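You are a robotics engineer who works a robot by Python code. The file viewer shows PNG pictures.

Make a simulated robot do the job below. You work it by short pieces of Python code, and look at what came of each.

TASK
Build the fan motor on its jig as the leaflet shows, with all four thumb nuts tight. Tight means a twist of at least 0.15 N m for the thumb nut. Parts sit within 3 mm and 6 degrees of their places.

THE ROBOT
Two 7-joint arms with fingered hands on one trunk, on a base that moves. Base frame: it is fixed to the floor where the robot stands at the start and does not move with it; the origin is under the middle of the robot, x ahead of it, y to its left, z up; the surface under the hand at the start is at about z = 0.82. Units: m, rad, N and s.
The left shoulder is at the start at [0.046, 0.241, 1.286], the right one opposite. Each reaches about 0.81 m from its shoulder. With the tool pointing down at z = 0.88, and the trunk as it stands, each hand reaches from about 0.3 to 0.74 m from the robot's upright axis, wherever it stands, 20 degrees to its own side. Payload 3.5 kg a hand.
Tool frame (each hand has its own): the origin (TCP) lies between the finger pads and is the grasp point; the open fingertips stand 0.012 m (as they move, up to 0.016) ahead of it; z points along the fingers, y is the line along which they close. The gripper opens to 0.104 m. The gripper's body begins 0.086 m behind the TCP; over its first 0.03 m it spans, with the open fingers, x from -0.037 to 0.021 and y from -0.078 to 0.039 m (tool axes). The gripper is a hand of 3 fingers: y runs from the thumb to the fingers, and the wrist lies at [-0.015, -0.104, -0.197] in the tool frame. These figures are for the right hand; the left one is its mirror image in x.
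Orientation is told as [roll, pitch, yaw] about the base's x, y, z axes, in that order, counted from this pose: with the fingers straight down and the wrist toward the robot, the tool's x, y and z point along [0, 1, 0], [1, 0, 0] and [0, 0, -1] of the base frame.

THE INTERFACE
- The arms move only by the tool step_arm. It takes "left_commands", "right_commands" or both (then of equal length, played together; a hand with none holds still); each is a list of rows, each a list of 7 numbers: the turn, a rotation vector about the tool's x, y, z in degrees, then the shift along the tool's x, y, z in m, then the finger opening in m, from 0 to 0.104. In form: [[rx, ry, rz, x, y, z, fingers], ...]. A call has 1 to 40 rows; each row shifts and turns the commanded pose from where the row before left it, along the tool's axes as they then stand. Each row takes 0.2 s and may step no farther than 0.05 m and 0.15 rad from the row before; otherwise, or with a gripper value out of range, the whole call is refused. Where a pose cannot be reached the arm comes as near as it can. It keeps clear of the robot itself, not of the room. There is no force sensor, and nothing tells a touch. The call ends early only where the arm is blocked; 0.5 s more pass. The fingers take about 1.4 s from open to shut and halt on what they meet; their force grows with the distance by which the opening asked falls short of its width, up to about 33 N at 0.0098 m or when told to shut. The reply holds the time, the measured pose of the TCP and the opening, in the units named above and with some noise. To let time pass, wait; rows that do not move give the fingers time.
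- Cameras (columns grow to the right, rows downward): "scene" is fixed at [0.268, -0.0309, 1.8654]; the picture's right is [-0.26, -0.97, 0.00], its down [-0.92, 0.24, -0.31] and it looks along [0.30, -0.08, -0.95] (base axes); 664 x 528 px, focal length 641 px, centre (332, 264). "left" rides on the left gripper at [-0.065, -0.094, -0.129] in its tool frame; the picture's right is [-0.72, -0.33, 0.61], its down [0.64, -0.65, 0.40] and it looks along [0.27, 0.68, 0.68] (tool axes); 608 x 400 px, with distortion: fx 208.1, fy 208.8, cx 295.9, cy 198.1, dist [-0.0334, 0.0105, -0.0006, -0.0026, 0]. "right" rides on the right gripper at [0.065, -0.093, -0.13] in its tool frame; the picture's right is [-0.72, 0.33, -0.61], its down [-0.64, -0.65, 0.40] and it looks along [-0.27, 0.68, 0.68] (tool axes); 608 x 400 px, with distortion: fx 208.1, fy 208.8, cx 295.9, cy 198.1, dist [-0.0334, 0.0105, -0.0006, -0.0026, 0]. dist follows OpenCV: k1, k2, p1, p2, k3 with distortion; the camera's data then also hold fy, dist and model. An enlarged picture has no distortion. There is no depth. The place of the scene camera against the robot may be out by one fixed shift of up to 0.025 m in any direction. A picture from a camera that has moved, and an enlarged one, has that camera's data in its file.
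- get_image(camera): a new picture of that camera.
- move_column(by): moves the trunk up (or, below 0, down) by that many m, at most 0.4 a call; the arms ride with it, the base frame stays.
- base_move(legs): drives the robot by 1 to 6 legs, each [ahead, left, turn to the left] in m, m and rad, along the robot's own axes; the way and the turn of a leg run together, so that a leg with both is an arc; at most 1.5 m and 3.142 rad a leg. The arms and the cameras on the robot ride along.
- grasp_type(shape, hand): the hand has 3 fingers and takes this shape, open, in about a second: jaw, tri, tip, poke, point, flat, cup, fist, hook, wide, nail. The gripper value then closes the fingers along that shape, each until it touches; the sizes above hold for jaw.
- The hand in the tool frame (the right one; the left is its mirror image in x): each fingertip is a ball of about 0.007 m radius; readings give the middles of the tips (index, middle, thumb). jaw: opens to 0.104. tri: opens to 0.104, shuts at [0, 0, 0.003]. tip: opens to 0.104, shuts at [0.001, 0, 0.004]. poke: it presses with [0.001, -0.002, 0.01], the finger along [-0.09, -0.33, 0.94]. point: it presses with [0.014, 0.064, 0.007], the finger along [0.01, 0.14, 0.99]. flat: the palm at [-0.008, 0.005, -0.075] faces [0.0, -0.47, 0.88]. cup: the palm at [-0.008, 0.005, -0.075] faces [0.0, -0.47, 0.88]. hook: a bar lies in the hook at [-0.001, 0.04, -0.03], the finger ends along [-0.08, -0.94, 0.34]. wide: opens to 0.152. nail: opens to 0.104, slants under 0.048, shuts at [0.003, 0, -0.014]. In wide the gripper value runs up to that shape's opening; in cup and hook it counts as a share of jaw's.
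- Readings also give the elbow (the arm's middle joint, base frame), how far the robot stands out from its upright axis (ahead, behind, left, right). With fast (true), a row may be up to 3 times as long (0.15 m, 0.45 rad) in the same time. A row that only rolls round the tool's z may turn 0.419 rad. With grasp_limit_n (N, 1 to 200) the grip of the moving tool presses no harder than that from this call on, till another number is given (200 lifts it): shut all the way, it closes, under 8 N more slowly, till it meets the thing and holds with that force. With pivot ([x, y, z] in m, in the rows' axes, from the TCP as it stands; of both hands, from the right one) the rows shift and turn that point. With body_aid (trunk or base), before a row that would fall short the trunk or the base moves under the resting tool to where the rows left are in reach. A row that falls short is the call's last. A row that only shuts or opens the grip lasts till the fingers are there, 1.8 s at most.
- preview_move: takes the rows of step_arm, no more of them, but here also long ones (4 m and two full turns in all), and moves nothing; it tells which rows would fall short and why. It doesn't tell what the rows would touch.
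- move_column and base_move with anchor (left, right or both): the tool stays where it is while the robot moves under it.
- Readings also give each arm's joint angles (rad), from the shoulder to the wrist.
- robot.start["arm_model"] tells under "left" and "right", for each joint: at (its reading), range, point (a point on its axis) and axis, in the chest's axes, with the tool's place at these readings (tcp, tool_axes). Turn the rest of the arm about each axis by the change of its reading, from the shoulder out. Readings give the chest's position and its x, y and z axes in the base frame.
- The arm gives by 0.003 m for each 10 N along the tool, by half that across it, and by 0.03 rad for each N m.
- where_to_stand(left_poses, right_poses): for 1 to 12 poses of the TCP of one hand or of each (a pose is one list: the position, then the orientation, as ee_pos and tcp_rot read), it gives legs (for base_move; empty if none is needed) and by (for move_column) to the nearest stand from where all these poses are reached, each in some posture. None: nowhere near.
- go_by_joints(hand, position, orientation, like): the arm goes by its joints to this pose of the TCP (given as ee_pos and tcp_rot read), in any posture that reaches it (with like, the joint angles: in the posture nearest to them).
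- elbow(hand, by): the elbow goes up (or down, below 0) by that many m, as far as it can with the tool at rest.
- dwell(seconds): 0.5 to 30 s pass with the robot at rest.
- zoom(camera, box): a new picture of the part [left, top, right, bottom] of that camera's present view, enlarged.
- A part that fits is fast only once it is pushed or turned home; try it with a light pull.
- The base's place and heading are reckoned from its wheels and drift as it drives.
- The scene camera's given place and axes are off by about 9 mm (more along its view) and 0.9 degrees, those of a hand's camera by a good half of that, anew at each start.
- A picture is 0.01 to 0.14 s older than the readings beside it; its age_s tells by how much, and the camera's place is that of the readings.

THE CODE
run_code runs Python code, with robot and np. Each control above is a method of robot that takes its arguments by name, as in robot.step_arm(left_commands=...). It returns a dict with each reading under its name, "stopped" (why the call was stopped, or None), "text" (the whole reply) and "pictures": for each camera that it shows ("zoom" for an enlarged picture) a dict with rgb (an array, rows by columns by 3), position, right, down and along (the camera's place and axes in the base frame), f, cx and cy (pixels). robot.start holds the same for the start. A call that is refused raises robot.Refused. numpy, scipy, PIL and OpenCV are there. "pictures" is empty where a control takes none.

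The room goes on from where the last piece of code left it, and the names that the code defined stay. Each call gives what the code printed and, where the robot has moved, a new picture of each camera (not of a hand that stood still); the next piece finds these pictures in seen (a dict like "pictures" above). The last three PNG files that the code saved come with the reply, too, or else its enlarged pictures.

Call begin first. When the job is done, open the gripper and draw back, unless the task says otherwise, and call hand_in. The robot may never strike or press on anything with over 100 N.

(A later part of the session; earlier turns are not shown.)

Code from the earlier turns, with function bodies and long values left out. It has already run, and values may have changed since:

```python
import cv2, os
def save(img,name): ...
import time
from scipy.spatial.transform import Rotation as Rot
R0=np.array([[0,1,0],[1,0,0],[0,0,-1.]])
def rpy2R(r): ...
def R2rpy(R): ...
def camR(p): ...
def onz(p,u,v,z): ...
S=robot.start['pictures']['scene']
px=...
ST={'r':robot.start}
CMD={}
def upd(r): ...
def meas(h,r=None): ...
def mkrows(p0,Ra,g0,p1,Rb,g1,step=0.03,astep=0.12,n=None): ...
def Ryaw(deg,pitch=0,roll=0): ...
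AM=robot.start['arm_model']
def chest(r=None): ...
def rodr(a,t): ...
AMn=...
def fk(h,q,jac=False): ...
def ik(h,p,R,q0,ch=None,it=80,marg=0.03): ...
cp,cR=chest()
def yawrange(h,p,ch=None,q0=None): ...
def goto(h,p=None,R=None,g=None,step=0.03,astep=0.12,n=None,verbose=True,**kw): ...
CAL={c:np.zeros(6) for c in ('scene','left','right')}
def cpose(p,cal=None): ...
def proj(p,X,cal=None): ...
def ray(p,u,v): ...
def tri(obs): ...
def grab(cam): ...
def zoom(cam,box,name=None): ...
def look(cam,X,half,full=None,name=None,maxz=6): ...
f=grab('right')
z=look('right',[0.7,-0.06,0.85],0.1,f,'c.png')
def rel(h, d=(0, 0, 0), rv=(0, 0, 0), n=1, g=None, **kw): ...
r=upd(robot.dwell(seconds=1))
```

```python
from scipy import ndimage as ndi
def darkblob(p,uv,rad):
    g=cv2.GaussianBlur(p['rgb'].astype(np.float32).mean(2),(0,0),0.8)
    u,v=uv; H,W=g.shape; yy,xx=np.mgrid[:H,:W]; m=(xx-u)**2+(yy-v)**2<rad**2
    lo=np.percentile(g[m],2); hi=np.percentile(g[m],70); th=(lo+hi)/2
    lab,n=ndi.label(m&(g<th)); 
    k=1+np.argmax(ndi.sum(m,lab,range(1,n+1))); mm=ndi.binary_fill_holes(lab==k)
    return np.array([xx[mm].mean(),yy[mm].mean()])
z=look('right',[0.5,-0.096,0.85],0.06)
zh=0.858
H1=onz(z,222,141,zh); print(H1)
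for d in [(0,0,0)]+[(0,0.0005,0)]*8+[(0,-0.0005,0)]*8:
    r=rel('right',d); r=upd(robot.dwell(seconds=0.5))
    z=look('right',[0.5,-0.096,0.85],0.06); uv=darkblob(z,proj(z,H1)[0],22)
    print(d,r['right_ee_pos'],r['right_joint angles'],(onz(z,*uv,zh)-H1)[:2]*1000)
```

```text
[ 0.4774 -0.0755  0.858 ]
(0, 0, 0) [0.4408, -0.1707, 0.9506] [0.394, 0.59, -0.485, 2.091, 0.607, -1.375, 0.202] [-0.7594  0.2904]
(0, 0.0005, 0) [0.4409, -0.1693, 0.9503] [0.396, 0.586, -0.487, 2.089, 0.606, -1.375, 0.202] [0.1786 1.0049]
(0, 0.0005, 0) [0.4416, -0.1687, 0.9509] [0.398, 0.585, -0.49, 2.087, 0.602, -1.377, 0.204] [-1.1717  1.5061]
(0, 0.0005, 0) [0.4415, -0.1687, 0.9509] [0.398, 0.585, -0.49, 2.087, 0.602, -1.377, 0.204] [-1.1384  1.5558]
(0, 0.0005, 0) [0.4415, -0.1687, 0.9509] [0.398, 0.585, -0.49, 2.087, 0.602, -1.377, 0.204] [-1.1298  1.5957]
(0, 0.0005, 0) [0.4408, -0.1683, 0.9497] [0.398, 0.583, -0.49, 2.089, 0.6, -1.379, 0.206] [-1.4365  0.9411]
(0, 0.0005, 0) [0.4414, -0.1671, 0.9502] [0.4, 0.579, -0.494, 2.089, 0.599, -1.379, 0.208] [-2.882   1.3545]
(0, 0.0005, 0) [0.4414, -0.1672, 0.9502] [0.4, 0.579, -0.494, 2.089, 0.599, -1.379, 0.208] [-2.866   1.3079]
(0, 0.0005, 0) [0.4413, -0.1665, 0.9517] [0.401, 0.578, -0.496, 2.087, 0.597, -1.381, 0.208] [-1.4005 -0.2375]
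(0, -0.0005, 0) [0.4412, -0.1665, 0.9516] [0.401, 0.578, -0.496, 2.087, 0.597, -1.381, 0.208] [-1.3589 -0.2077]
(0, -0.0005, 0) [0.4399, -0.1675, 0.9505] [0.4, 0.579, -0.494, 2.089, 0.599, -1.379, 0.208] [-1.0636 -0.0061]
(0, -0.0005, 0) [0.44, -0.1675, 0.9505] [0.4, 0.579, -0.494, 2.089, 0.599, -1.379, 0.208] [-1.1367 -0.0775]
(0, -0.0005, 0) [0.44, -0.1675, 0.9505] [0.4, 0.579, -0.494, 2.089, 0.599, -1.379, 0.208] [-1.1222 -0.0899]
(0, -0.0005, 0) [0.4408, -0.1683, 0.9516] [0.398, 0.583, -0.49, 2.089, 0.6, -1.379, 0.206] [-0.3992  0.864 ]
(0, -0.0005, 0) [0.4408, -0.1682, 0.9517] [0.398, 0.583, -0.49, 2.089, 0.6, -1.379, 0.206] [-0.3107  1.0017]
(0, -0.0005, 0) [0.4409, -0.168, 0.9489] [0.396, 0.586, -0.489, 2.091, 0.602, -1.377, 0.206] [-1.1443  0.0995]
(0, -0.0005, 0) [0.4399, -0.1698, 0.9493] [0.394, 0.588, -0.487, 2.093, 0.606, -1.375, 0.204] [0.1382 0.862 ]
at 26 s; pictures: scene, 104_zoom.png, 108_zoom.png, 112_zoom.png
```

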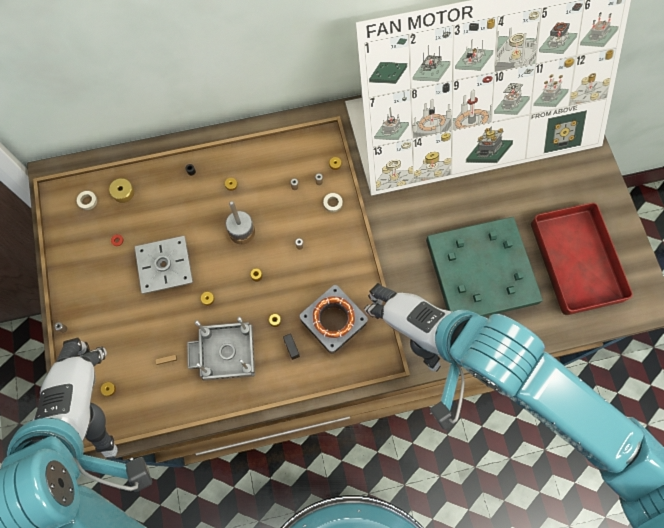

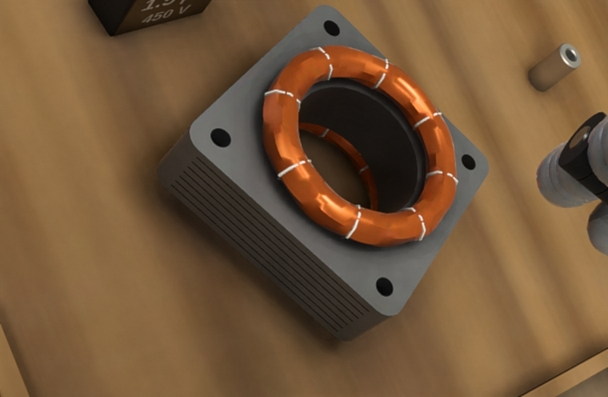

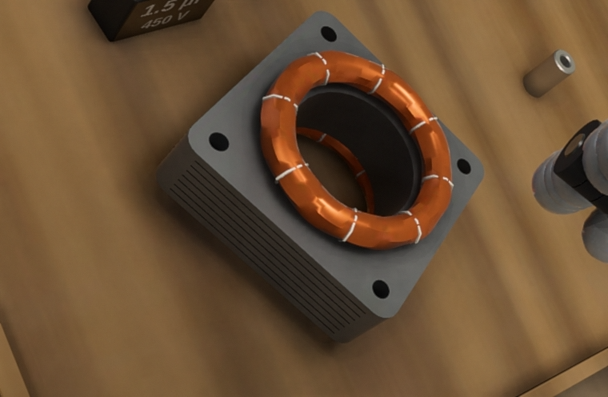

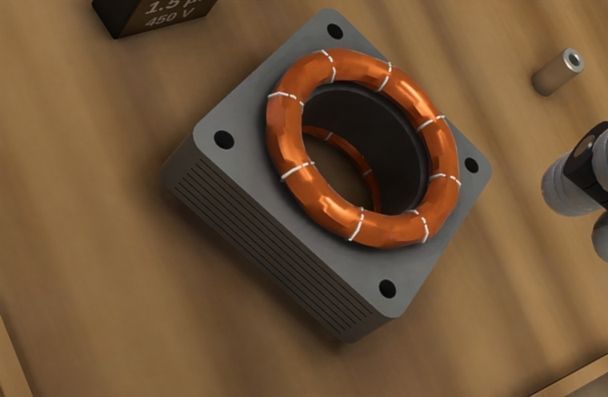

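```python
def blank(): 
    save(np.zeros((8,8,3)),'a.png')
f=grab('right'); u,v=proj(f,[0.5,-0.096,0.85])[0]; box=[u-66,v-44,u+66,v+44]
z0=zoom('right',box); uv=darkblob(z0,proj(z0,H1)[0],25); P0=onz(z0,*uv,zh)
for d in [(0,0.0003,0)]*6+[(0,-0.0003,0)]*6+[(0.0003,0,0)]*5+[(-0.0003,0,0)]*5:
    r=rel('right',d); r=upd(robot.dwell(seconds=0.5))
    z=zoom('right',box); uv=darkblob(z,uv,25)
    print(d,r['right_ee_pos'],-(onz(z0,*uv,zh)-P0)[:2]*1000)
blank()
```

```text
(0, 0.0003, 0) [0.44, -0.1697, 0.9493] [0.0353 0.1368]
(0, 0.0003, 0) [0.44, -0.1697, 0.9493] [0.0353 0.1368]
(0, 0.0003, 0) [0.4409, -0.1669, 0.9506] [0.3224 1.1648]
(0, 0.0003, 0) [0.4409, -0.167, 0.9506] [0.2638 1.1153]
(0, 0.0003, 0) [0.4409, -0.167, 0.9506] [0.2734 1.1101]
(0, 0.0003, 0) [0.4399, -0.1678, 0.9497] [0.5639 2.1601]
(0, -0.0003, 0) [0.4399, -0.1678, 0.9497] [0.5265 2.092 ]
(0, -0.0003, 0) [0.4404, -0.1686, 0.9485] [-0.1731  1.7197]
(0, -0.0003, 0) [0.4393, -0.1687, 0.9509] [-0.5133  0.7017]
(0, -0.0003, 0) [0.4393, -0.1686, 0.9509] [-0.4739  0.7316]
(0, -0.0003, 0) [0.4393, -0.1686, 0.9509] [-0.4695  0.8048]
(0, -0.0003, 0) [0.4406, -0.1708, 0.9501] [ 0.3073 -0.569 ]
(0.0003, 0, 0) [0.4406, -0.1696, 0.9501] [0.5867 0.5897]
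(0.0003, 0, 0) [0.4406, -0.1697, 0.9501] [0.5523 0.4825]
(0.0003, 0, 0) [0.4406, -0.1697, 0.9501] [0.5283 0.4542]
(0.0003, 0, 0) [0.4406, -0.17, 0.9489] [1.5966 0.2235]
(0.0003, 0, 0) [0.4405, -0.17, 0.9489] [1.4945 0.2377]
(-0.0003, 0, 0) [0.4405, -0.1701, 0.9489] [1.5191 0.1902]
(-0.0003, 0, 0) [0.4405, -0.1701, 0.9489] [1.5234 0.2097]
(-0.0003, 0, 0) [0.4405, -0.1701, 0.9489] [1.5234 0.2097]
(-0.0003, 0, 0) [0.4405, -0.1701, 0.9489] [1.5234 0.2097]
(-0.0003, 0, 0) [0.4408, -0.1684, 0.9488] [0.4243 0.4417]
at 45 s; pictures: scene, a.png
```

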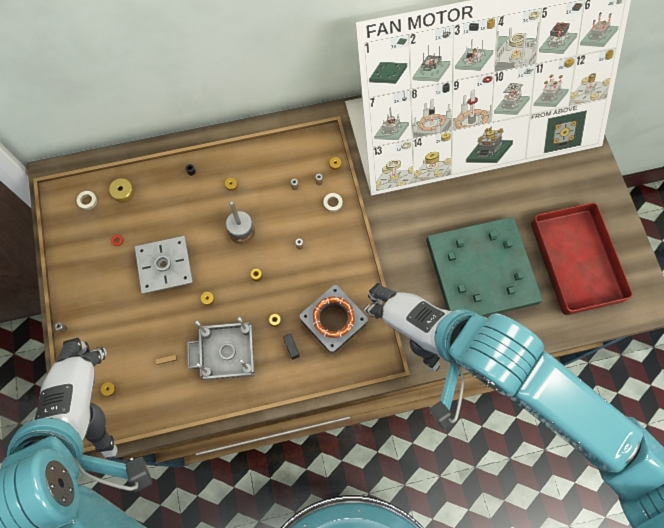

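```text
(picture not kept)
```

```python
out=[]
for k in range(14):
    d=np.array((0,0.0003,0)) if k>0 else np.zeros(3)
    if k>=8: d=np.array((0.0003,0,0))
    rel('right',(0,0,0.006)); r=rel('right',d+np.array([0,0,-0.006]),n=2); r=upd(robot.dwell(seconds=0.5))
    z=zoom('right',box); uv=darkblob(z,uv,25)
    cp,cR=chest(); pf=cp+cR@fk('right',r['right_joint angles'])[0]
    print(d*1000,r['right_ee_pos'],pf,-(onz(z0,*uv,zh)-P0)[:2]*1000)
blank()
```

```text
[0. 0. 0.] [0.4408, -0.169, 0.9497] [ 0.4382 -0.1705  0.949 ] [0.1593 0.3389]
[0.  0.3 0. ] [0.4409, -0.1682, 0.9489] [ 0.4384 -0.17    0.9484] [-0.0833  0.8102]
[0.  0.3 0. ] [0.4408, -0.17, 0.9516] [ 0.4383 -0.1696  0.9495] [0.5722 1.0093]
[0.  0.3 0. ] [0.4399, -0.1685, 0.9504] [ 0.4388 -0.1689  0.9499] [0.7199 1.9269]
[0.  0.3 0. ] [0.442, -0.1688, 0.9492] [ 0.4388 -0.1694  0.9498] [0.2501 1.6487]
[0.  0.3 0. ] [0.4403, -0.1676, 0.9505] [ 0.4385 -0.1691  0.9498] [0.5858 1.7058]
[0.  0.3 0. ] [0.4409, -0.1675, 0.9487] [ 0.4387 -0.1686  0.9491] [0.3022 1.7932]
[0.  0.3 0. ] [0.4398, -0.1669, 0.9508] [ 0.4388 -0.1677  0.9501] [1.0931 3.0783]
[0.3 0.  0. ] [0.4405, -0.168, 0.95] [ 0.4389 -0.1685  0.9502] [0.6146 2.3403]
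[0.3 0.  0. ] [0.4421, -0.1676, 0.95] [ 0.4399 -0.1693  0.9494] [1.436  1.8155]
[0.3 0.  0. ] [0.4416, -0.167, 0.9491] [ 0.4385 -0.1685  0.9486] [0.0939 2.0713]
[0.3 0.  0. ] [0.4423, -0.1675, 0.9502] [ 0.4394 -0.1688  0.949 ] [1.2273 2.0435]
[0.3 0.  0. ] [0.4407, -0.1679, 0.9487] [ 0.4391 -0.1687  0.9491] [1.3884 2.0004]
[0.3 0.  0. ] [0.4418, -0.1679, 0.9505] [ 0.4403 -0.1686  0.9499] [2.6189 1.9027]
at 71 s; pictures: scene, a.png
```

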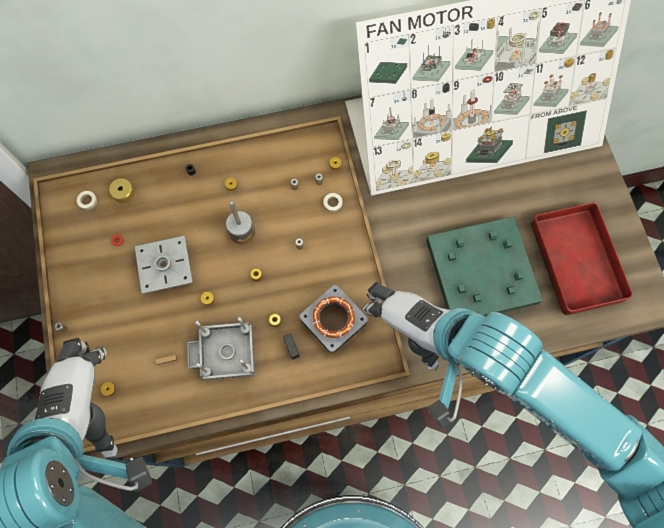

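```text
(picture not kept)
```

```python
def resync(h,n=4):
    ps=[];rs=[]
    for i in range(n):
        s=1 if i%2==0 else -1
        r=rel(h,(0,0,0.004*s)); pm,Rm=meas(h); ps.append(pm-np.array([0,0,0.004 if s>0 else 0])); rs.append(Rm)
    CMD[h][0]=np.mean(ps,0); CMD[h][1]=Rot.from_matrix(rs).mean().as_matrix()
    return CMD[h][0]
print(resync('right',6))
VIEWS=[]
def capture(h,targets,half=0.05):
    upd(robot.dwell(seconds=0.5)); f=grab(h); tiles=[]
    for X in targets:
        u,v=proj(f,X)[0]; o,R=cpose(f)
        if (np.array(X)-o)@R[:,2]>0.05 and 0<u<608 and 0<v<400: tiles.append(look(h,X,half,f))
    V=dict(cam=h,full=f,tiles=tiles,cmd=[CMD[h][0].copy(),CMD[h][1].copy()],r=ST['r']); VIEWS.append(V); return V
TG=[[0.5,-0.096,0.855],[0.52,0,0.84],[0.6,0.05,0.84],[0.66,0.16,0.83],[0.67,-0.1,0.84],[0.76,-0.13,0.84],[0.79,0.04,0.83]]
poses=[([0.44,-0.17,0.95],30,0,0),([0.47,-0.14,0.97],-10,0,0),([0.50,-0.17,0.95],70,0,0),([0.56,-0.14,0.97],50,0,0),([0.50,-0.10,0.99],20,20,0),([0.50,-0.10,0.99],20,-20,0),([0.50,-0.10,0.99],20,0,20),([0.50,-0.10,0.99],20,0,-20),([0.50,-0.05,1.0],-30,0,0),([0.48,-0.1,0.98],100,0,0)]
for p,y,pi,ro in poses:
    r=goto('right',p,Ryaw(y,pi,ro))
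    if r['bad']: resync('right')
    capture('right',TG)
M=np.vstack([np.hstack([VIEWS[i*3+j]['full']['rgb'] for j in range(3)]) for i in range(3)]); save(cv2.resize(M,None,fx=0.7,fy=0.7,interpolation=cv2.INTER_AREA),'a.png')
```

```text
[ 0.4425 -0.1679  0.9505]
right at [ 0.4405 -0.1713  0.9488] err mm [ 0.5 -1.3 -1.2] rot err deg [0.17 0.16 0.25] grip 0.1039 t 74.7
right at [ 0.4716 -0.1405  0.9688] err mm [ 1.6 -0.5 -1.2] rot err deg [ 0.04  0.23 -0.08] grip 0.1039 t 76.8
right at [ 0.4991 -0.171   0.9495] err mm [-0.9 -1.  -0.5] rot err deg [ 0.38 -0.14  0.47] grip 0.1039 t 80.0
right at [ 0.5612 -0.1399  0.9698] err mm [ 1.2  0.1 -0.2] rot err deg [0.32 0.11 0.02] grip 0.1039 t 81.8
right at [ 0.5002 -0.0991  0.9901] err mm [0.2 0.9 0.1] rot err deg [0.08 0.09 0.07] grip 0.1039 t 83.9
right at [ 0.4996 -0.1012  0.99  ] err mm [-0.4 -1.2  0. ] rot err deg [ 0.09 -0.09 -0.04] grip 0.1039 t 85.9
right at [ 0.5001 -0.1008  0.989 ] err mm [ 0.1 -0.8 -1. ] rot err deg [ 0.34 -0.12  0.23] grip 0.1039 t 87.8
right at [ 0.4995 -0.0997  0.9904] err mm [-0.5  0.3  0.4] rot err deg [ 0.28 -0.08 -0.06] grip 0.1039 t 89.8
right at [ 0.5016 -0.0501  0.9994] err mm [ 1.6 -0.1 -0.6] rot err deg [0.11 0.07 0.26] grip 0.1039 t 92.4
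right at [ 0.4802 -0.0989  0.9778] err mm [ 0.2  1.1 -2.2] rot err deg [0.09 0.13 0.04] grip 0.1039 t 97.1
at 98 s; pictures: scene, right, a.png
```

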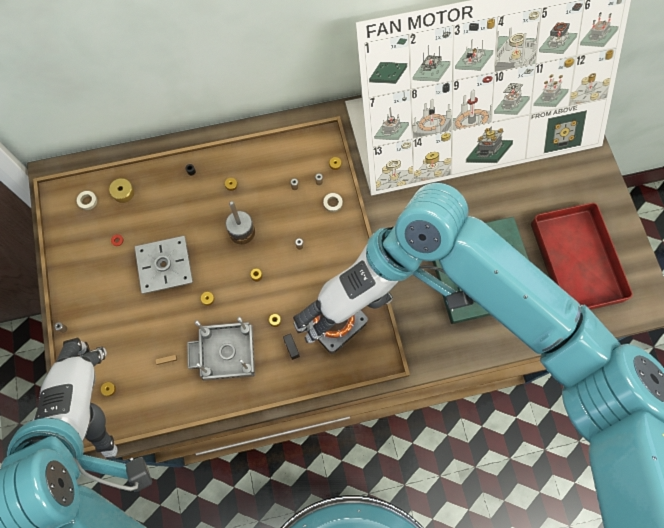

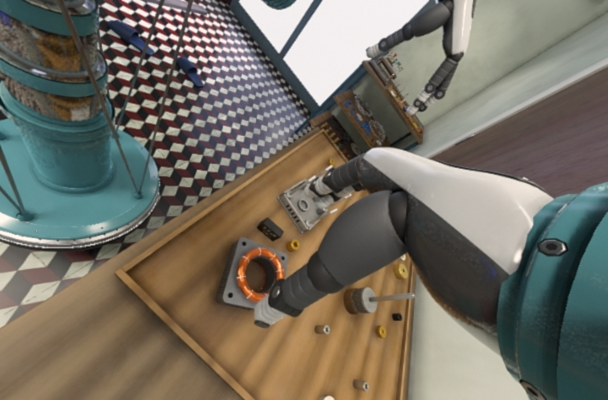

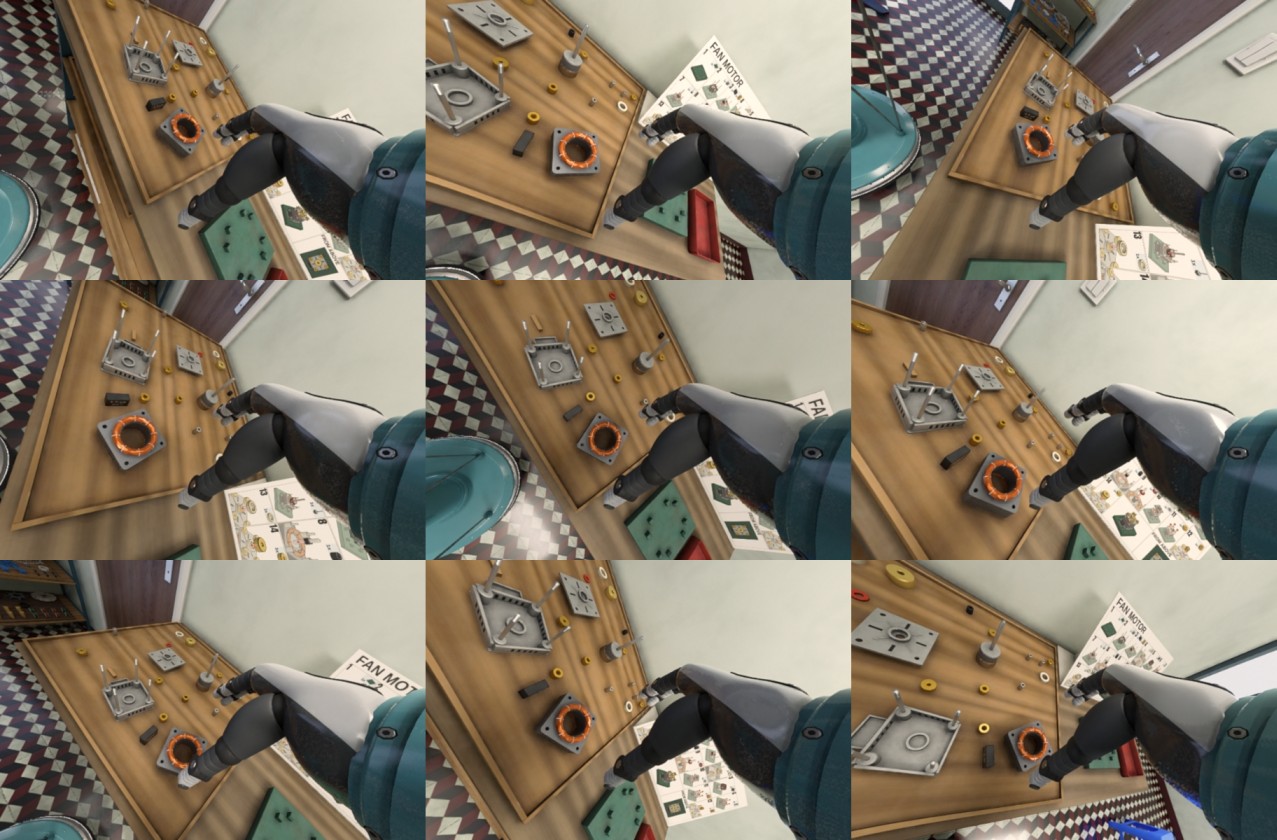

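```python
goto('right',[0.46,-0.25,1.0],Ryaw(20)); 
TJ=[[0.517,-0.359,0.84]]
capture('right',TG+TJ,0.08)
goto('right',[0.42,-0.40,0.97],Ryaw(0)); capture('right',TJ,0.08)
goto('right',[0.42,-0.48,0.98],Ryaw(20)); capture('right',TJ,0.08)
resync('left',4)
goto('left',[0.47,0.22,1.0],Ryaw(-10))
fs=grab('scene')
SC=dict(cam='scene',full=fs,tiles=[look('scene',X,0.06,fs) for X in TG+TJ+[[0.49,0.086,0.86],[0.80,0.24,0.83],[0.72,0.22,0.83],[0.6,0.33,0.84],[0.69,0.02,0.87]]])
poses=[([0.47,0.22,0.97],-30,0,0),([0.50,0.18,1.0],0,0,0),([0.52,0.22,0.97],-70,0,0),([0.58,0.2,0.99],-50,0,0),([0.52,0.14,1.0],-20,20,0),([0.52,0.14,1.0],-20,-20,0),([0.52,0.14,1.0],-20,0,20),([0.52,0.14,1.0],-20,0,-20),([0.52,0.05,1.0],20,0,0),([0.5,0.15,1.0],-90,0,0)]
n0=len(VIEWS)
for p,y,pi,ro in poses:
    r=goto('left',p,Ryaw(y,pi,ro))
    if r['bad']: resync('left')
    capture('left',TG+[[0.78,0.24,0.83]])
goto('left',[0.46,0.36,0.98],Ryaw(-20)); capture('left',TG+[[0.78,0.24,0.83],[0.6,0.33,0.84],[0.48,0.28,0.83]])
blank()
```

```text
right at [ 0.4624 -0.2508  0.9982] err mm [ 2.4 -0.8 -1.8] rot err deg [ 0.27 -0.08  0.11] grip 0.1039 t 100.3
right at [ 0.422  -0.3983  0.967 ] err mm [ 2.   1.7 -3. ] rot err deg [ 0.29 -0.11  0.29] grip 0.1039 t 102.4
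right at [ 0.4216 -0.481   0.9775] err mm [ 1.6 -1.  -2.5] rot err deg [0.05 0.02 0.05] grip 0.1039 t 104.1
left at [0.4699 0.2194 0.9982] err mm [-0.1 -0.6 -1.8] rot err deg [-0.05  0.07  0.03] grip 0.1037 t 107.7
left at [0.4698 0.2179 0.9682] err mm [-0.2 -2.1 -1.8] rot err deg [-0.17  0.16  0.03] grip 0.1037 t 108.6
left at [0.5004 0.1777 0.9978] err mm [ 0.4 -2.3 -2.2] rot err deg [ 0.    0.11 -0.06] grip 0.1037 t 110.6
left at [0.5196 0.2193 0.9706] err mm [-0.4 -0.7  0.6] rot err deg [-0.14 -0.11 -0.07] grip 0.1037 t 113.6
left at [0.5808 0.1994 0.989 ] err mm [ 0.8 -0.6 -1. ] rot err deg [ 0.2  -0.06  0.15] grip 0.1037 t 115.2
left at [0.5207 0.1405 1.    ] err mm [0.7 0.5 0. ] rot err deg [0.02 0.05 0.  ] grip 0.1037 t 117.4
left at [0.5203 0.1409 1.0004] err mm [0.3 0.9 0.4] rot err deg [-0.14 -0.07 -0.04] grip 0.1037 t 119.5
left at [0.5207 0.1403 0.9999] err mm [ 0.7  0.3 -0.1] rot err deg [0.16 0.12 0.  ] grip 0.1037 t 121.3
left at [0.5198 0.1412 0.9997] err mm [-0.2  1.2 -0.3] rot err deg [-0.21  0.26 -0.17] grip 0.1037 t 123.3
left at [0.5193 0.0491 0.9989] err mm [-0.7 -0.9 -1.1] rot err deg [ 0.07  0.15 -0.06] grip 0.1037 t 125.7
left at [0.4989 0.1473 0.9986] err mm [-1.1 -2.7 -1.4] rot err deg [-0.06 -0.06  0.16] grip 0.1037 t 129.8
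left at [0.4577 0.3584 0.9798] err mm [-2.3 -1.6 -0.2] rot err deg [-0.26 -0.21 -0.17] grip 0.1037 t 132.9
at 133 s; pictures: scene, right, left, a.png
```

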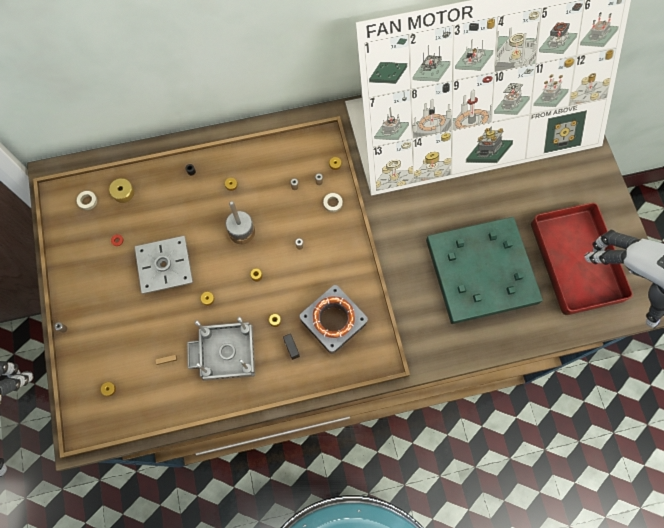

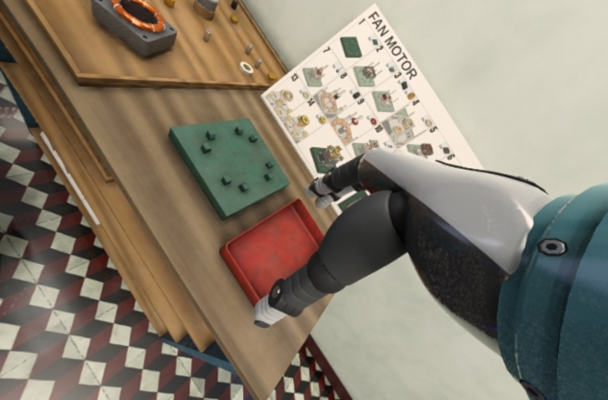

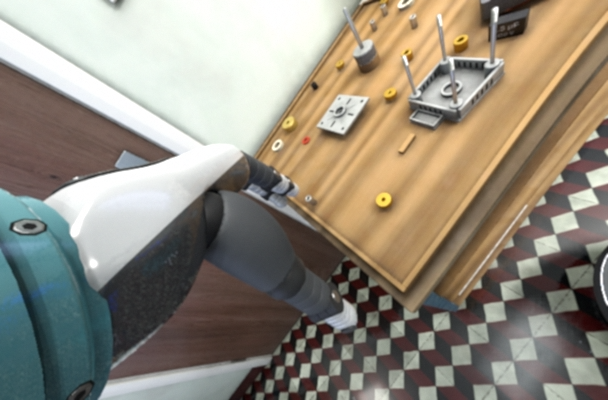

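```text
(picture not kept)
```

```python
def rectify(p,X,half,res=0.0002,ret_mask=False):
    # top-down view: up = +x, left = +y
    n=int(round(half/res)); k=(np.arange(2*n+1)-n)*res
    gx,gy=np.meshgrid(X[0]-k,X[1]-k,indexing='ij')
    uv=proj(p,np.c_[gx.ravel(),gy.ravel(),np.full(gx.size,X[2])]).reshape(2*n+1,2*n+1,2).astype(np.float32)
    im=cv2.remap(p['rgb'],uv[...,0]+OFF,uv[...,1]+OFF,cv2.INTER_CUBIC,borderMode=cv2.BORDER_CONSTANT)
    return im
OFF=0.0
def best_tile(V,X,marg=0):
    best=None
    for t in V['tiles']:
        u,v=proj(t,X)[0]; H,W=t['rgb'].shape[:2]; o,R=cpose(t); dep=(np.array(X)-o)@R[:,2]
        if dep<0.02: continue
        m=min(u,v,W-u,H-v)/t['f']*dep
        if m>marg and (best is None or m>best[0]): best=(m,t)
    return best[1] if best else None
def label(im,txt,sc=0.45):
    im=np.ascontiguousarray(im); cv2.putText(im,txt,(2,12),cv2.FONT_HERSHEY_SIMPLEX,sc,(255,255,255),1); return im
def mosaic(ims,nc):
    h=max(i.shape[0] for i in ims); w=max(i.shape[1] for i in ims)
    M=np.zeros((h*int(np.ceil(len(ims)/nc)),w*nc,3),np.uint8)
    for k,i in enumerate(ims): M[(k//nc)*h:(k//nc)*h+i.shape[0],(k%nc)*w:(k%nc)*w+i.shape[1]]=i
    return M
SC['tiles'].append(look('scene',[0.48,0.28,0.83],0.06,fs)); SC['tiles'].append(look('scene',[0.6,0.33,0.83],0.06,fs))
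S['cam']='scene'
ims=[]
for k in ['bushA','bushB','nut1','nut2','nut4','sp1','sp2','felt1','felt2','hub','red','sleeve']:
    X=onz(S,*px[k],0.84); t=best_tile(SC,X)
    ims.append(label(rectify(t,X,0.025),k))
save(mosaic(ims,4),'a.png')
ims=[]
for k,zz in [('stator',0.858),('plate',0.83),('housing',0.845),('jig',0.84)]:
    X=onz(S,*px[k],zz); t=best_tile(SC,X); print(k,X)
    ims.append(label(rectify(t,X,0.075,0.0003),k))
save(mosaic(ims,2),'b.png')
```

```text
stator [ 0.4942 -0.0942  0.858 ]
plate [0.6654 0.1605 0.83  ]
housing [0.4888 0.0846 0.845 ]
jig [ 0.5143 -0.3562  0.84  ]
at 133 s; pictures: a.png, b.png
```

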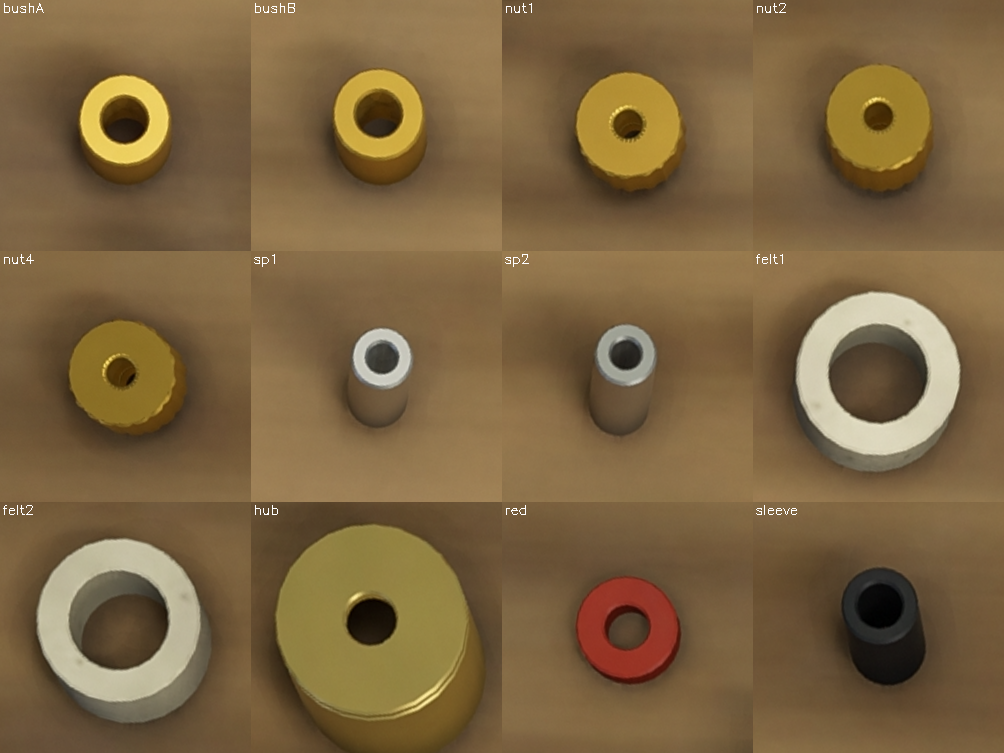

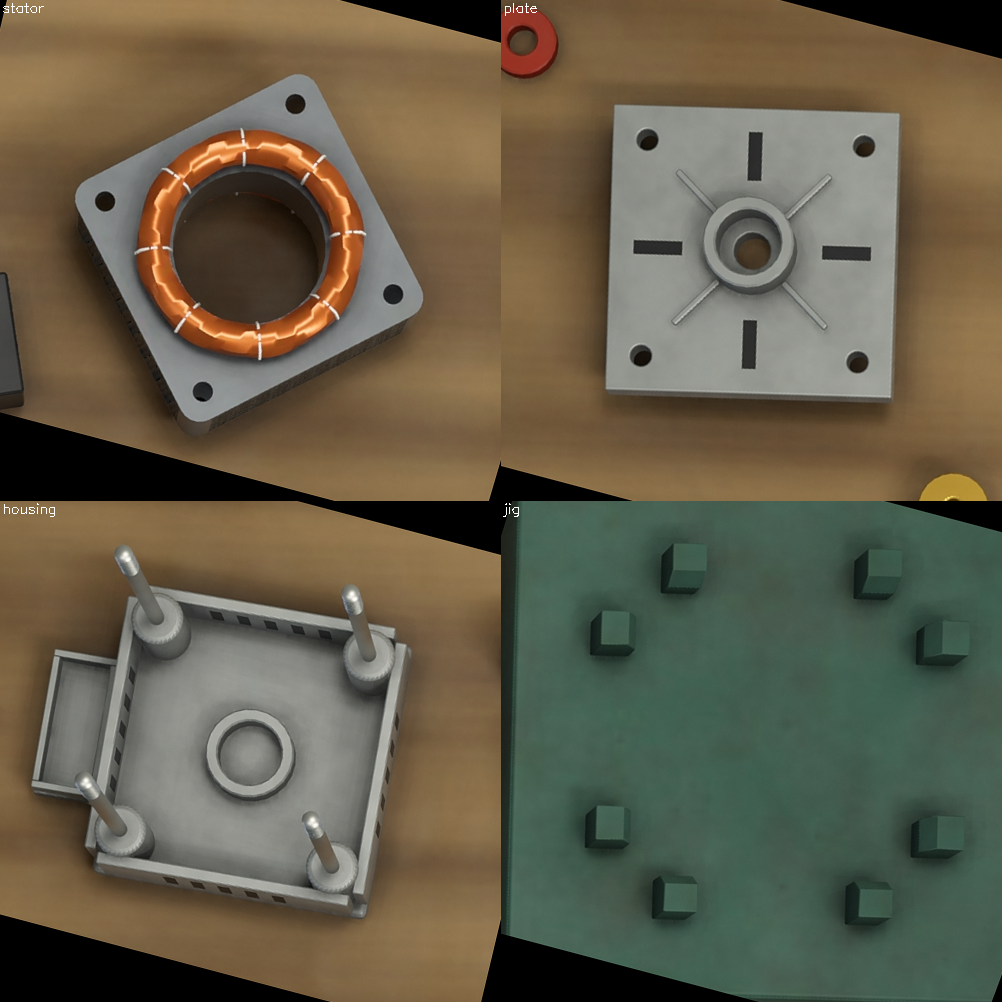

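```python
from scipy.optimize import least_squares, minimize
from scipy.signal import fftconvolve
def gradT(im,sig):
    g=cv2.GaussianBlur(im.astype(np.float32),(0,0),sig)
    g=np.sqrt(g+8)*10
    gi=cv2.Sobel(g,cv2.CV_32F,0,1,ksize=3)/8; gj=cv2.Sobel(g,cv2.CV_32F,1,0,ksize=3)/8
    return (gi*gi).sum(2),(gi*gj).sum(2),(gj*gj).sum(2)
def ringscore(im,radii,res,win,sig=1.0,nang=48,arc=None,pts=None):
    # returns map of scores for centre offsets of +-win px
    a,b,c=gradT(im,sig); n=im.shape[0]//2; Sx=np.zeros((2*win+1,2*win+1),np.float32); cnt=0
    for r in radii:
        for th in np.linspace(0,2*np.pi,nang,endpoint=False):
            ci,cj=np.cos(th),np.sin(th)
            if arc is not None and not arc(r,np.array([-ci,-cj])): continue
            i=n+r/res*ci; j=n+r/res*cj
            sub=lambda A: cv2.getRectSubPix(A,(2*win+1,2*win+1),(float(j),float(i)))
            A,B,C=sub(a),sub(b),sub(c)
            al=np.sqrt(np.maximum(A*ci*ci+2*B*ci*cj+C*cj*cj,0)); ac=np.sqrt(np.maximum(A*cj*cj-2*B*ci*cj+C*ci*ci,0))
            Sx+=np.sqrt(np.maximum(al-ac,0)); cnt+=1
    return Sx/cnt
def peak(Sx):
    i,j=np.unravel_index(np.argmax(Sx),Sx.shape); di=dj=0
    if 0<i<Sx.shape[0]-1 and 0<j<Sx.shape[1]-1:
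        di=0.5*(Sx[i-1,j]-Sx[i+1,j])/(Sx[i-1,j]-2*Sx[i,j]+Sx[i+1,j]-1e-9); dj=0.5*(Sx[i,j-1]-Sx[i,j+1])/(Sx[i,j-1]-2*Sx[i,j]+Sx[i,j+1]-1e-9)
    return i+di,j+dj,float(Sx[i,j])
def findring(p,X,radii,win=0.006,res=0.0002,sig=1.2,arc=None,draw=False):
    X=np.array(X,float); im=rectify(p,X,max(radii)+win+0.002,res); w=int(win/res)
    Sx=ringscore(im,radii,res,w,sig,arc=arc); i,j,s=peak(Sx)
    Y=X+np.array([-(i-w)*res,-(j-w)*res,0])
    if draw:
        n=im.shape[0]//2; im=np.ascontiguousarray(im)
        for r in radii:
            for th in np.linspace(0,2*np.pi,36,endpoint=False):
                im[int(round(n+i-w+r/res*np.cos(th)))%im.shape[0],int(round(n+j-w+r/res*np.sin(th)))%im.shape[0]]=(0,255,255)
        return Y,s,im
    return Y,s
RAD=dict(bush=[0.0087,0.0048],nut=[0.0102,0.0033],sp=[0.0057,0.0032],felt=[0.0162,0.0099],hub=[0.019,0.005],red=[0.0102,0.0045],sleeve=[0.0072,0.0046],sh=[0.003],ph=[0.0032],boss=[0.0133,0.0095])
kind=lambda k:k.rstrip('0123456789AB')
F={}
for k,zz in dict(bushA=0.84,bushB=0.84,nut1=0.836,nut2=0.836,nut3=0.836,nut4=0.836,sp1=0.85,sp2=0.85,sp3=0.85,sp4=0.85,felt1=0.834,felt2=0.834,hub=0.846,red=0.829,sleeve=0.842).items():
    X=onz(S,*px[k],zz); F[k],s=findring(best_tile(SC,X),X,RAD[kind(k)],0.008)
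c=onz(S,*px['stator'],0.858)
for i,(u,v) in enumerate([(296,104),(105,201),(203,391),(393,294)]):
    X=c+np.array([-(v-250)*0.0003,-(u-250)*0.0003,0]); F['sh%d'%i],s=findring(best_tile(SC,X),X,RAD['sh'],0.003)
c=onz(S,*px['plate'],0.83)
for i,(u,v) in enumerate([(647,139),(641,355),(857,362),(864,146)]):
    X=c+np.array([-(v-250)*0.0003,-(u-501-250)*0.0003,0]); F['ph%d'%i],s=findring(best_tile(SC,X),X,RAD['ph'],0.003)
OBS={}
for k,X in F.items():
    t=best_tile(SC,X); OBS[(-1,k)]=(t,proj(t,X)[0])
ims=[]
for vi in [0,1,3,5,13,14,17,21]:
    V=VIEWS[vi]
    for k in ['sh1','bushA','nut1','sp1','ph2']:
        t=best_tile(V,F[k])
        if t is None: ims.append(np.zeros((10,10,3),np.uint8)); continue
        im=rectify(t,F[k],0.025,0.0004); im=np.ascontiguousarray(im); cv2.drawMarker(im,(62,62),(0,255,255),0,8); ims.append(label(im,f'{vi} {k}'))
save(mosaic(ims,10),'a.png')
```

```text
at 133 s; pictures: a.png
```

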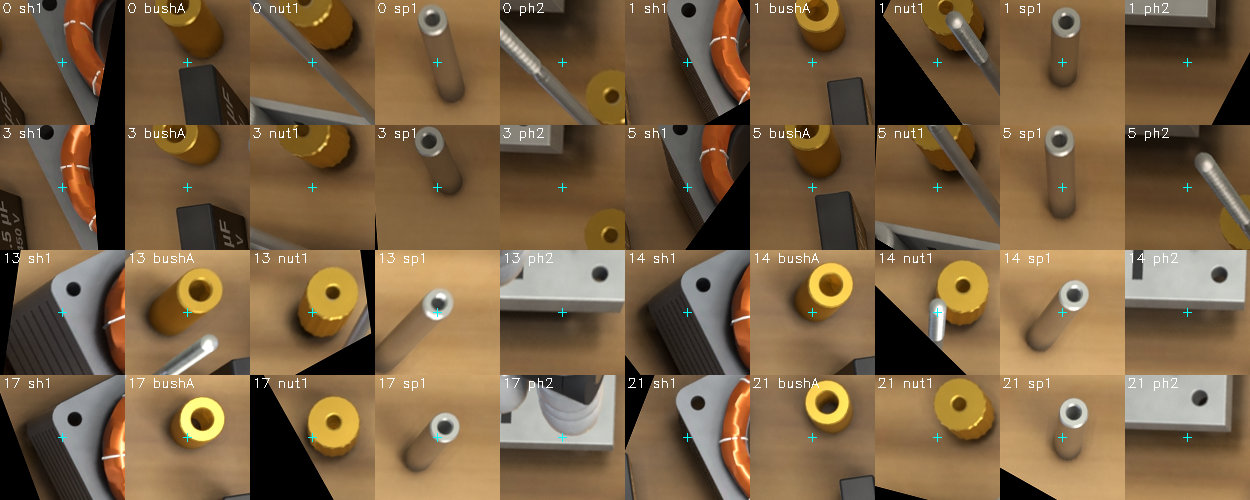

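```python
def match_all(shift,win,thr,keys=None):
    O={}
    for vi,V in list(enumerate(VIEWS))+[(-1,SC)]:
        for k in keys or F:
            X=F[k]+(shift[V['cam']] if shift else 0)
            t=best_tile(V,X,max(RAD[kind(k)])+0.003)
            if t is None: continue
            o,R=cpose(t); d=X-o
            if -d[2]/np.linalg.norm(d)<0.42: continue
            Y,s=findring(t,X,RAD[kind(k)],win,res=0.0003 if win>0.004 else 0.00015,sig=1.0 if win>0.004 else 1.5)
            if s>thr and np.abs(Y-X).max()<win*0.95: O[(vi,k)]=(t,proj(t,Y)[0],s)
    return O
t0=time.time()
O=match_all({'right':np.array([0.019,-0.003,0]),'left':np.array([0.011,-0.007,0]),'scene':np.zeros(3)},0.009,0.9)
print(len(O),time.time()-t0, np.percentile([o[2] for o in O.values()],[10,50,90]))
from scipy.sparse import lil_matrix
def BA(O,perview=False,fs=0.3):
    ks=sorted({k for _,k in O}); vs=sorted({v for v,_ in O if v>=0}); cams=['scene','left','right']
    x0=np.r_[np.concatenate([CAL[c] for c in cams]),np.concatenate([F[k] for k in ks]),np.zeros(6*len(vs))]
    it=list(O.items()); nF=18+3*len(ks)
    Oo=np.array([np.array(o[0]['position']) for _,o in it]); RR=np.array([cpose(o[0],{c:np.zeros(6) for c in cams})[1] for _,o in it])
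    xy=np.array([[(o[1][0]-o[0]['cx'])/o[0]['f'],(o[1][1]-o[0]['cy'])/o[0]['f']] for _,o in it])
    ci=np.array([cams.index(o[0]['cam']) for _,o in it]); ki=np.array([ks.index(k) for (_,k),o in it]); vi=np.array([vs.index(v) if v>=0 else len(vs) for (v,_),o in it])
    tc=np.array([meas(VIEWS[v]['cam'],VIEWS[v]['r'])[0] if v>=0 else np.zeros(3) for (v,_),o in it])
    def res(x,raw=False):
        C=x[:18].reshape(3,6)[ci]; X=x[18:nF].reshape(-1,3)[ki]; D=np.vstack([x[nF:].reshape(-1,6),np.zeros(6)])[vi]
        o=Oo+np.einsum('nij,nj->ni',RR,C[:,3:]); R=RR@Rot.from_rotvec(C[:,:3]).as_matrix()
        dR=Rot.from_rotvec(D[:,:3]).as_matrix(); o=tc+np.einsum('nij,nj->ni',dR,o-tc)+D[:,3:]; R=dR@R
        Y=np.einsum('nij,ni->nj',R,X-o); e=(Y[:,:2]/Y[:,2:]-xy)*Y[:,2:]*1000
        if raw: return e
        e=e/fs; n2=(e**2).sum(1,keepdims=True)+1e-12; e=e*np.sqrt(np.log1p(n2)/n2)
        D=x[nF:].reshape(-1,6); C=x[:18].reshape(3,6)
        return np.r_[e.ravel(),(D[:,:3]/0.002).ravel(),(D[:,3:]/0.0008).ravel(),(C[:,:3]/0.03).ravel(),(C[:,3:]/0.03).ravel()]
    s=least_squares(res,x0,x_scale=0.001,max_nfev=40); x=s.x
    for i,c in enumerate(cams): CAL[c]=x[6*i:6*i+6]
    for i,k in enumerate(ks): F[k]=x[18+3*i:21+3*i]
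    e=np.linalg.norm(res(x,True),axis=1); D=x[nF:].reshape(-1,6)
    print('res mm pct',np.percentile(e,[25,50,75,90]),'view rot deg',np.degrees(D[:,:3].std(0)),'view mm',D[:,3:].std(0)*1000)
    for c in cams: print(c,np.degrees(CAL[c][:3]),CAL[c][3:]*1000)
    return dict(zip([k for k,_ in it],e)),dict(zip(vs,D))
E,D=BA(O,fs=2.0); E,D=BA(O,fs=0.5); print(time.time()-t0)
```

```text
303 7.2312331199646 [1.2497 3.2059 5.2576]
res mm pct [0.224  0.3838 0.6578 6.6341] view rot deg [0.0167 0.0204 0.0224] view mm [0.2539 0.2329 0.1818]
scene [ 0.6898 -0.1264  0.0416] [-5.6004  1.0708 34.3425]
left [-0.4079 -0.2079 -0.0291] [-6.9261 -0.7691  2.4533]
right [ 0.2863 -0.186  -0.4167] [-2.7697  1.1408 -3.3814]
res mm pct [0.0657 0.1068 0.2338 8.0502] view rot deg [0.0303 0.038  0.0336] view mm [0.4373 0.4192 0.4413]
scene [0.5199 0.0864 0.0516] [-10.0551  -1.6747  36.1328]
left [-0.5251 -0.2767  0.1567] [-6.7174 -1.6743  2.6654]
right [ 0.2544 -0.2789 -0.3623] [-2.9141  0.8276 -2.8026]
10.47063136100769
at 133 s; pictures: none, as the robot has not moved
```

```python
for rep in range(2):
    O=match_all(None,0.003,2.0); print(len(O))
    E,D=BA(O,fs=0.15)
    # refine radii
    for kd in RAD:
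        ob=[(key,o) for key,o in O.items() if kind(key[1])==kd and E[key]<0.3][:14]
        if not ob: continue
        new=[]
        for r0 in RAD[kd]:
            rs=r0+np.arange(-8,9)*0.0001; sc=np.zeros(len(rs))
            for key,o in ob:
                X=onz(o[0],*o[1],F[key[1]][2]); im=rectify(o[0],X,r0+0.003,0.0001)
                sc+=[ringscore(im,[r],0.0001,0,1.5,nang=24)[0,0] for r in rs]
            new.append(round(float(rs[np.argmax(sc)]),5))
        RAD[kd]=new
    print(RAD)
for k in F: print(k,F[k],sum(1 for (v,kk) in O if kk==k and E[(v,kk)]<0.4))
for a in 'sh','ph': print([round(1000*np.linalg.norm(F[a+str(i)]-F[a+str((i+1)%4)]),2) for i in range(4)])
```

```text
262
res mm pct [0.0224 0.0365 0.0641 0.1232] view rot deg [0.0473 0.0286 0.0348] view mm [0.5183 0.5826 0.614 ]
scene [0.3611 0.0558 0.1147] [-9.7423 -4.1985 37.836 ]
left [-0.5174 -0.2225  0.1969] [-6.9258 -1.7096  3.0474]
right [ 0.1653 -0.2888 -0.3578] [-3.2097  0.1938 -2.6051]
{'bush': [0.0085, 0.0047], 'nut': [0.0102, 0.0028], 'sp': [0.0059, 0.0028], 'felt': [0.016, 0.0095], 'hub': [0.019, 0.005], 'red': [0.01, 0.0043], 'sleeve': [0.0074, 0.0042], 'sh': [0.0028], 'ph': [0.003], 'boss': [0.0133, 0.0095]}
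289
res mm pct [0.0214 0.035  0.0552 0.0875] view rot deg [0.0484 0.0362 0.0341] view mm [0.5236 0.5819 0.6113]
scene [0.4254 0.1394 0.1065] [-11.2096  -3.1305  37.2542]
left [-0.5132 -0.2245  0.2027] [-6.9154 -1.7191  3.0603]
right [ 0.161  -0.2827 -0.3457] [-3.2338  0.2075 -2.6085]
{'bush': [0.0085, 0.0047], 'nut': [0.0102, 0.0027], 'sp': [0.0059, 0.0027], 'felt': [0.016, 0.0095], 'hub': [0.019, 0.005], 'red': [0.01, 0.0042], 'sleeve': [0.0074, 0.0041], 'sh': [0.0028], 'ph': [0.003], 'boss': [0.0133, 0.0095]}
bushA [0.5352 0.0009 0.8446] 19
bushB [0.6165 0.0127 0.8445] 9
nut1 [0.5981 0.0971 0.8413] 14
nut2 [0.819  0.0209 0.7755] 1
nut3 [ 0.6651 -0.1315  1.0675] 1
nut4 [0.4965 0.2728 0.8408] 2
sp1 [ 0.6493 -0.0677  0.85  ] 19
sp2 [ 0.756  -0.0858  0.8499] 15
sp3 [ 0.7543 -0.1283  0.85  ] 15
sp4 [0.6106 0.3294 0.8496] 2
felt1 [ 0.7096 -0.1407  0.8372] 16
felt2 [0.8595 0.2813 0.7654] 0
hub [-16.6652  -7.0862  32.8171] 0
red [0.7375 0.2232 0.8318] 8
sleeve [0.8305 0.0797 0.8439] 14
sh0 [ 0.5514 -0.1018  0.8625] 18
sh1 [ 0.5233 -0.0467  0.8625] 22
sh2 [ 0.4682 -0.0748  0.8626] 21
sh3 [ 0.4963 -0.1299  0.8626] 18
ph0 [0.702  0.1836 0.8472] 14
ph1 [0.6402 0.1855 0.8472] 20
ph2 [0.6382 0.1237 0.8472] 20
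ph3 [0.7001 0.1218 0.8471] 16
[np.float64(61.83), np.float64(61.85), np.float64(61.84), np.float64(61.87)]
[np.float64(61.86), np.float64(61.87), np.float64(61.88), np.float64(61.86)]
at 133 s; pictures: none, as the robot has not moved
```

```python
_cpose=cpose
def cpose(p,cal=None):
    if cal is None and 'oR' in p: return p['oR']
    return _cpose(p,cal)
def applyD(V,d):
    tc=meas(V['cam'],V['r'])[0]; dR=Rot.from_rotvec(d[:3]).as_matrix()
    for t in V['tiles']+[V['full']]:
        o,R=_cpose(t); t['oR']=(tc+dR@(o-tc)+d[3:],dR@R)
for vi,d in D.items(): applyD(VIEWS[vi],d)
for k,zz in dict(nut2=0.841,nut3=0.841,felt2=0.8372,hub=0.848).items():
    X=onz(S,*px[k],zz); F[k],s=findring(best_tile(SC,X),X,RAD[kind(k)],0.006); print(k,F[k],s)
def zscan(views,X,radii,zs,arc=None,win=0.0006,lim=0.35,marg=0.002,out=False):
    ts=[best_tile(V,X,max(radii)+marg) for V in views]; ts=[t for t in ts if t is not None]
    res=0.00015; w=int(win/res); sc=[]
    for z in zs:
        Y=np.array([X[0],X[1],z]); Sx=0;n=0
        for t in ts:
            o,_=cpose(t); d=Y-o
            if -d[2]/np.linalg.norm(d)<lim: continue
            dn=d[:2]/np.linalg.norm(d[:2])
            a=None if arc is None else (lambda r,nn: nn@dn<-0.3) if arc=='near' else (lambda r,nn: nn@dn>0.3)
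            Sx=Sx+ringscore(rectify(t,Y,max(radii)+win+0.002,res),radii,res,w,1.5,arc=a,nang=32); n+=1
        i,j,s=peak(Sx/n); sc.append((s,X[0]-(i-w)*res,X[1]-(j-w)*res,z))
    sc=np.array(sc)
    if out: return sc
    return sc[np.argmax(sc[:,0])]
ALL=[VIEWS[v] for v in D]
for k in ['nut2','nut3','felt2','hub']:
    b=zscan(ALL+[SC],F[k],RAD[kind(k)],F[k][2]+np.arange(-12,13)*0.0005,win=0.004); print(k,b); F[k]=b[1:]
for k in ['bushA','felt1','red','sp1','sleeve','nut1','hub']:
    print(k,'bottom',zscan(ALL,F[k],[RAD[kind(k)][0]],np.arange(0.822,0.8312,0.0003),arc='near',win=0.00016))
```

```text
nut2 [0.7858 0.0181 0.841 ] 3.1658763885498047
nut3 [ 0.7779 -0.1634  0.841 ] 3.5030677318573
felt2 [0.821  0.2606 0.8372] 4.199815273284912
hub [0.8201 0.1991 0.848 ] 3.007474660873413
nut2 [1.7112 0.7854 0.0181 0.8415]
nut3 [ 1.6759  0.7779 -0.1636  0.841 ]
felt2 [1.5089 0.8214 0.2608 0.8367]
hub [1.7722 0.8204 0.1994 0.8475]
bushA bottom [1.8028 0.5351 0.0009 0.8283]
felt1 bottom [ 1.4198  0.7098 -0.1409  0.8292]
red bottom [1.1577 0.7376 0.2232 0.8289]
sp1 bottom [ 1.6231  0.6495 -0.0675  0.8286]
sleeve bottom [1.9668 0.8306 0.0797 0.8289]
nut1 bottom [1.3027 0.5981 0.097  0.8295]
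hub bottom [0.8428 0.8206 0.1992 0.8292]
at 133 s; pictures: none, as the robot has not moved
```

```python
def upview(p,X,half,size=300):
    # virtual camera looking at X with world z up
    o,R=cpose(p); X=np.array(X,float); a=(X-o); dist=np.linalg.norm(a); a/=dist
    rt=np.cross(a,[0,0,1.]); rt/=np.linalg.norm(rt); dn=np.cross(a,rt)
    k=(np.arange(size)-size/2+0.5)/size*2*half; gu,gv=np.meshgrid(k,k)
    P=X+gu.reshape(-1,1)*rt+gv.reshape(-1,1)*dn
    uv=proj(p,P).reshape(size,size,2).astype(np.float32)
    im=cv2.remap(p['rgb'],uv[...,0],uv[...,1],cv2.INTER_CUBIC)
    vp=dict(cam=p['cam'],oR=(o,np.c_[rt,dn,a]),f=size/2/half*dist,cx=size/2-0.5,cy=size/2-0.5,rgb=np.ascontiguousarray(im))
    return vp
def lowviews(X,m,n=3):
    c=[]
    for vi,V in enumerate(VIEWS):
        t=best_tile(V,X,m)
        if t is None or 'oR' not in t: continue
        d=np.array(X)-cpose(t)[0]; c.append((np.linalg.norm(d)*(0.3-d[2]/np.linalg.norm(d)),vi,t))
    c.sort(key=lambda a:a[0]); return [(vi,t) for _,vi,t in c[:n]]
ims=[]
for X,h in [([0.70,0.02,0.875],0.06),([0.67,0.154,0.84],0.05),(F['nut1']-[0,0,0.006],0.018),([0.487,-0.013,0.84],0.03)]:
    for vi,t in lowviews(X,h*0.6,4): ims.append(label(upview(t,X,h)['rgb'],str(vi)))
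save(mosaic(ims,4),'a.png')
```

```text
at 133 s; pictures: a.png
```

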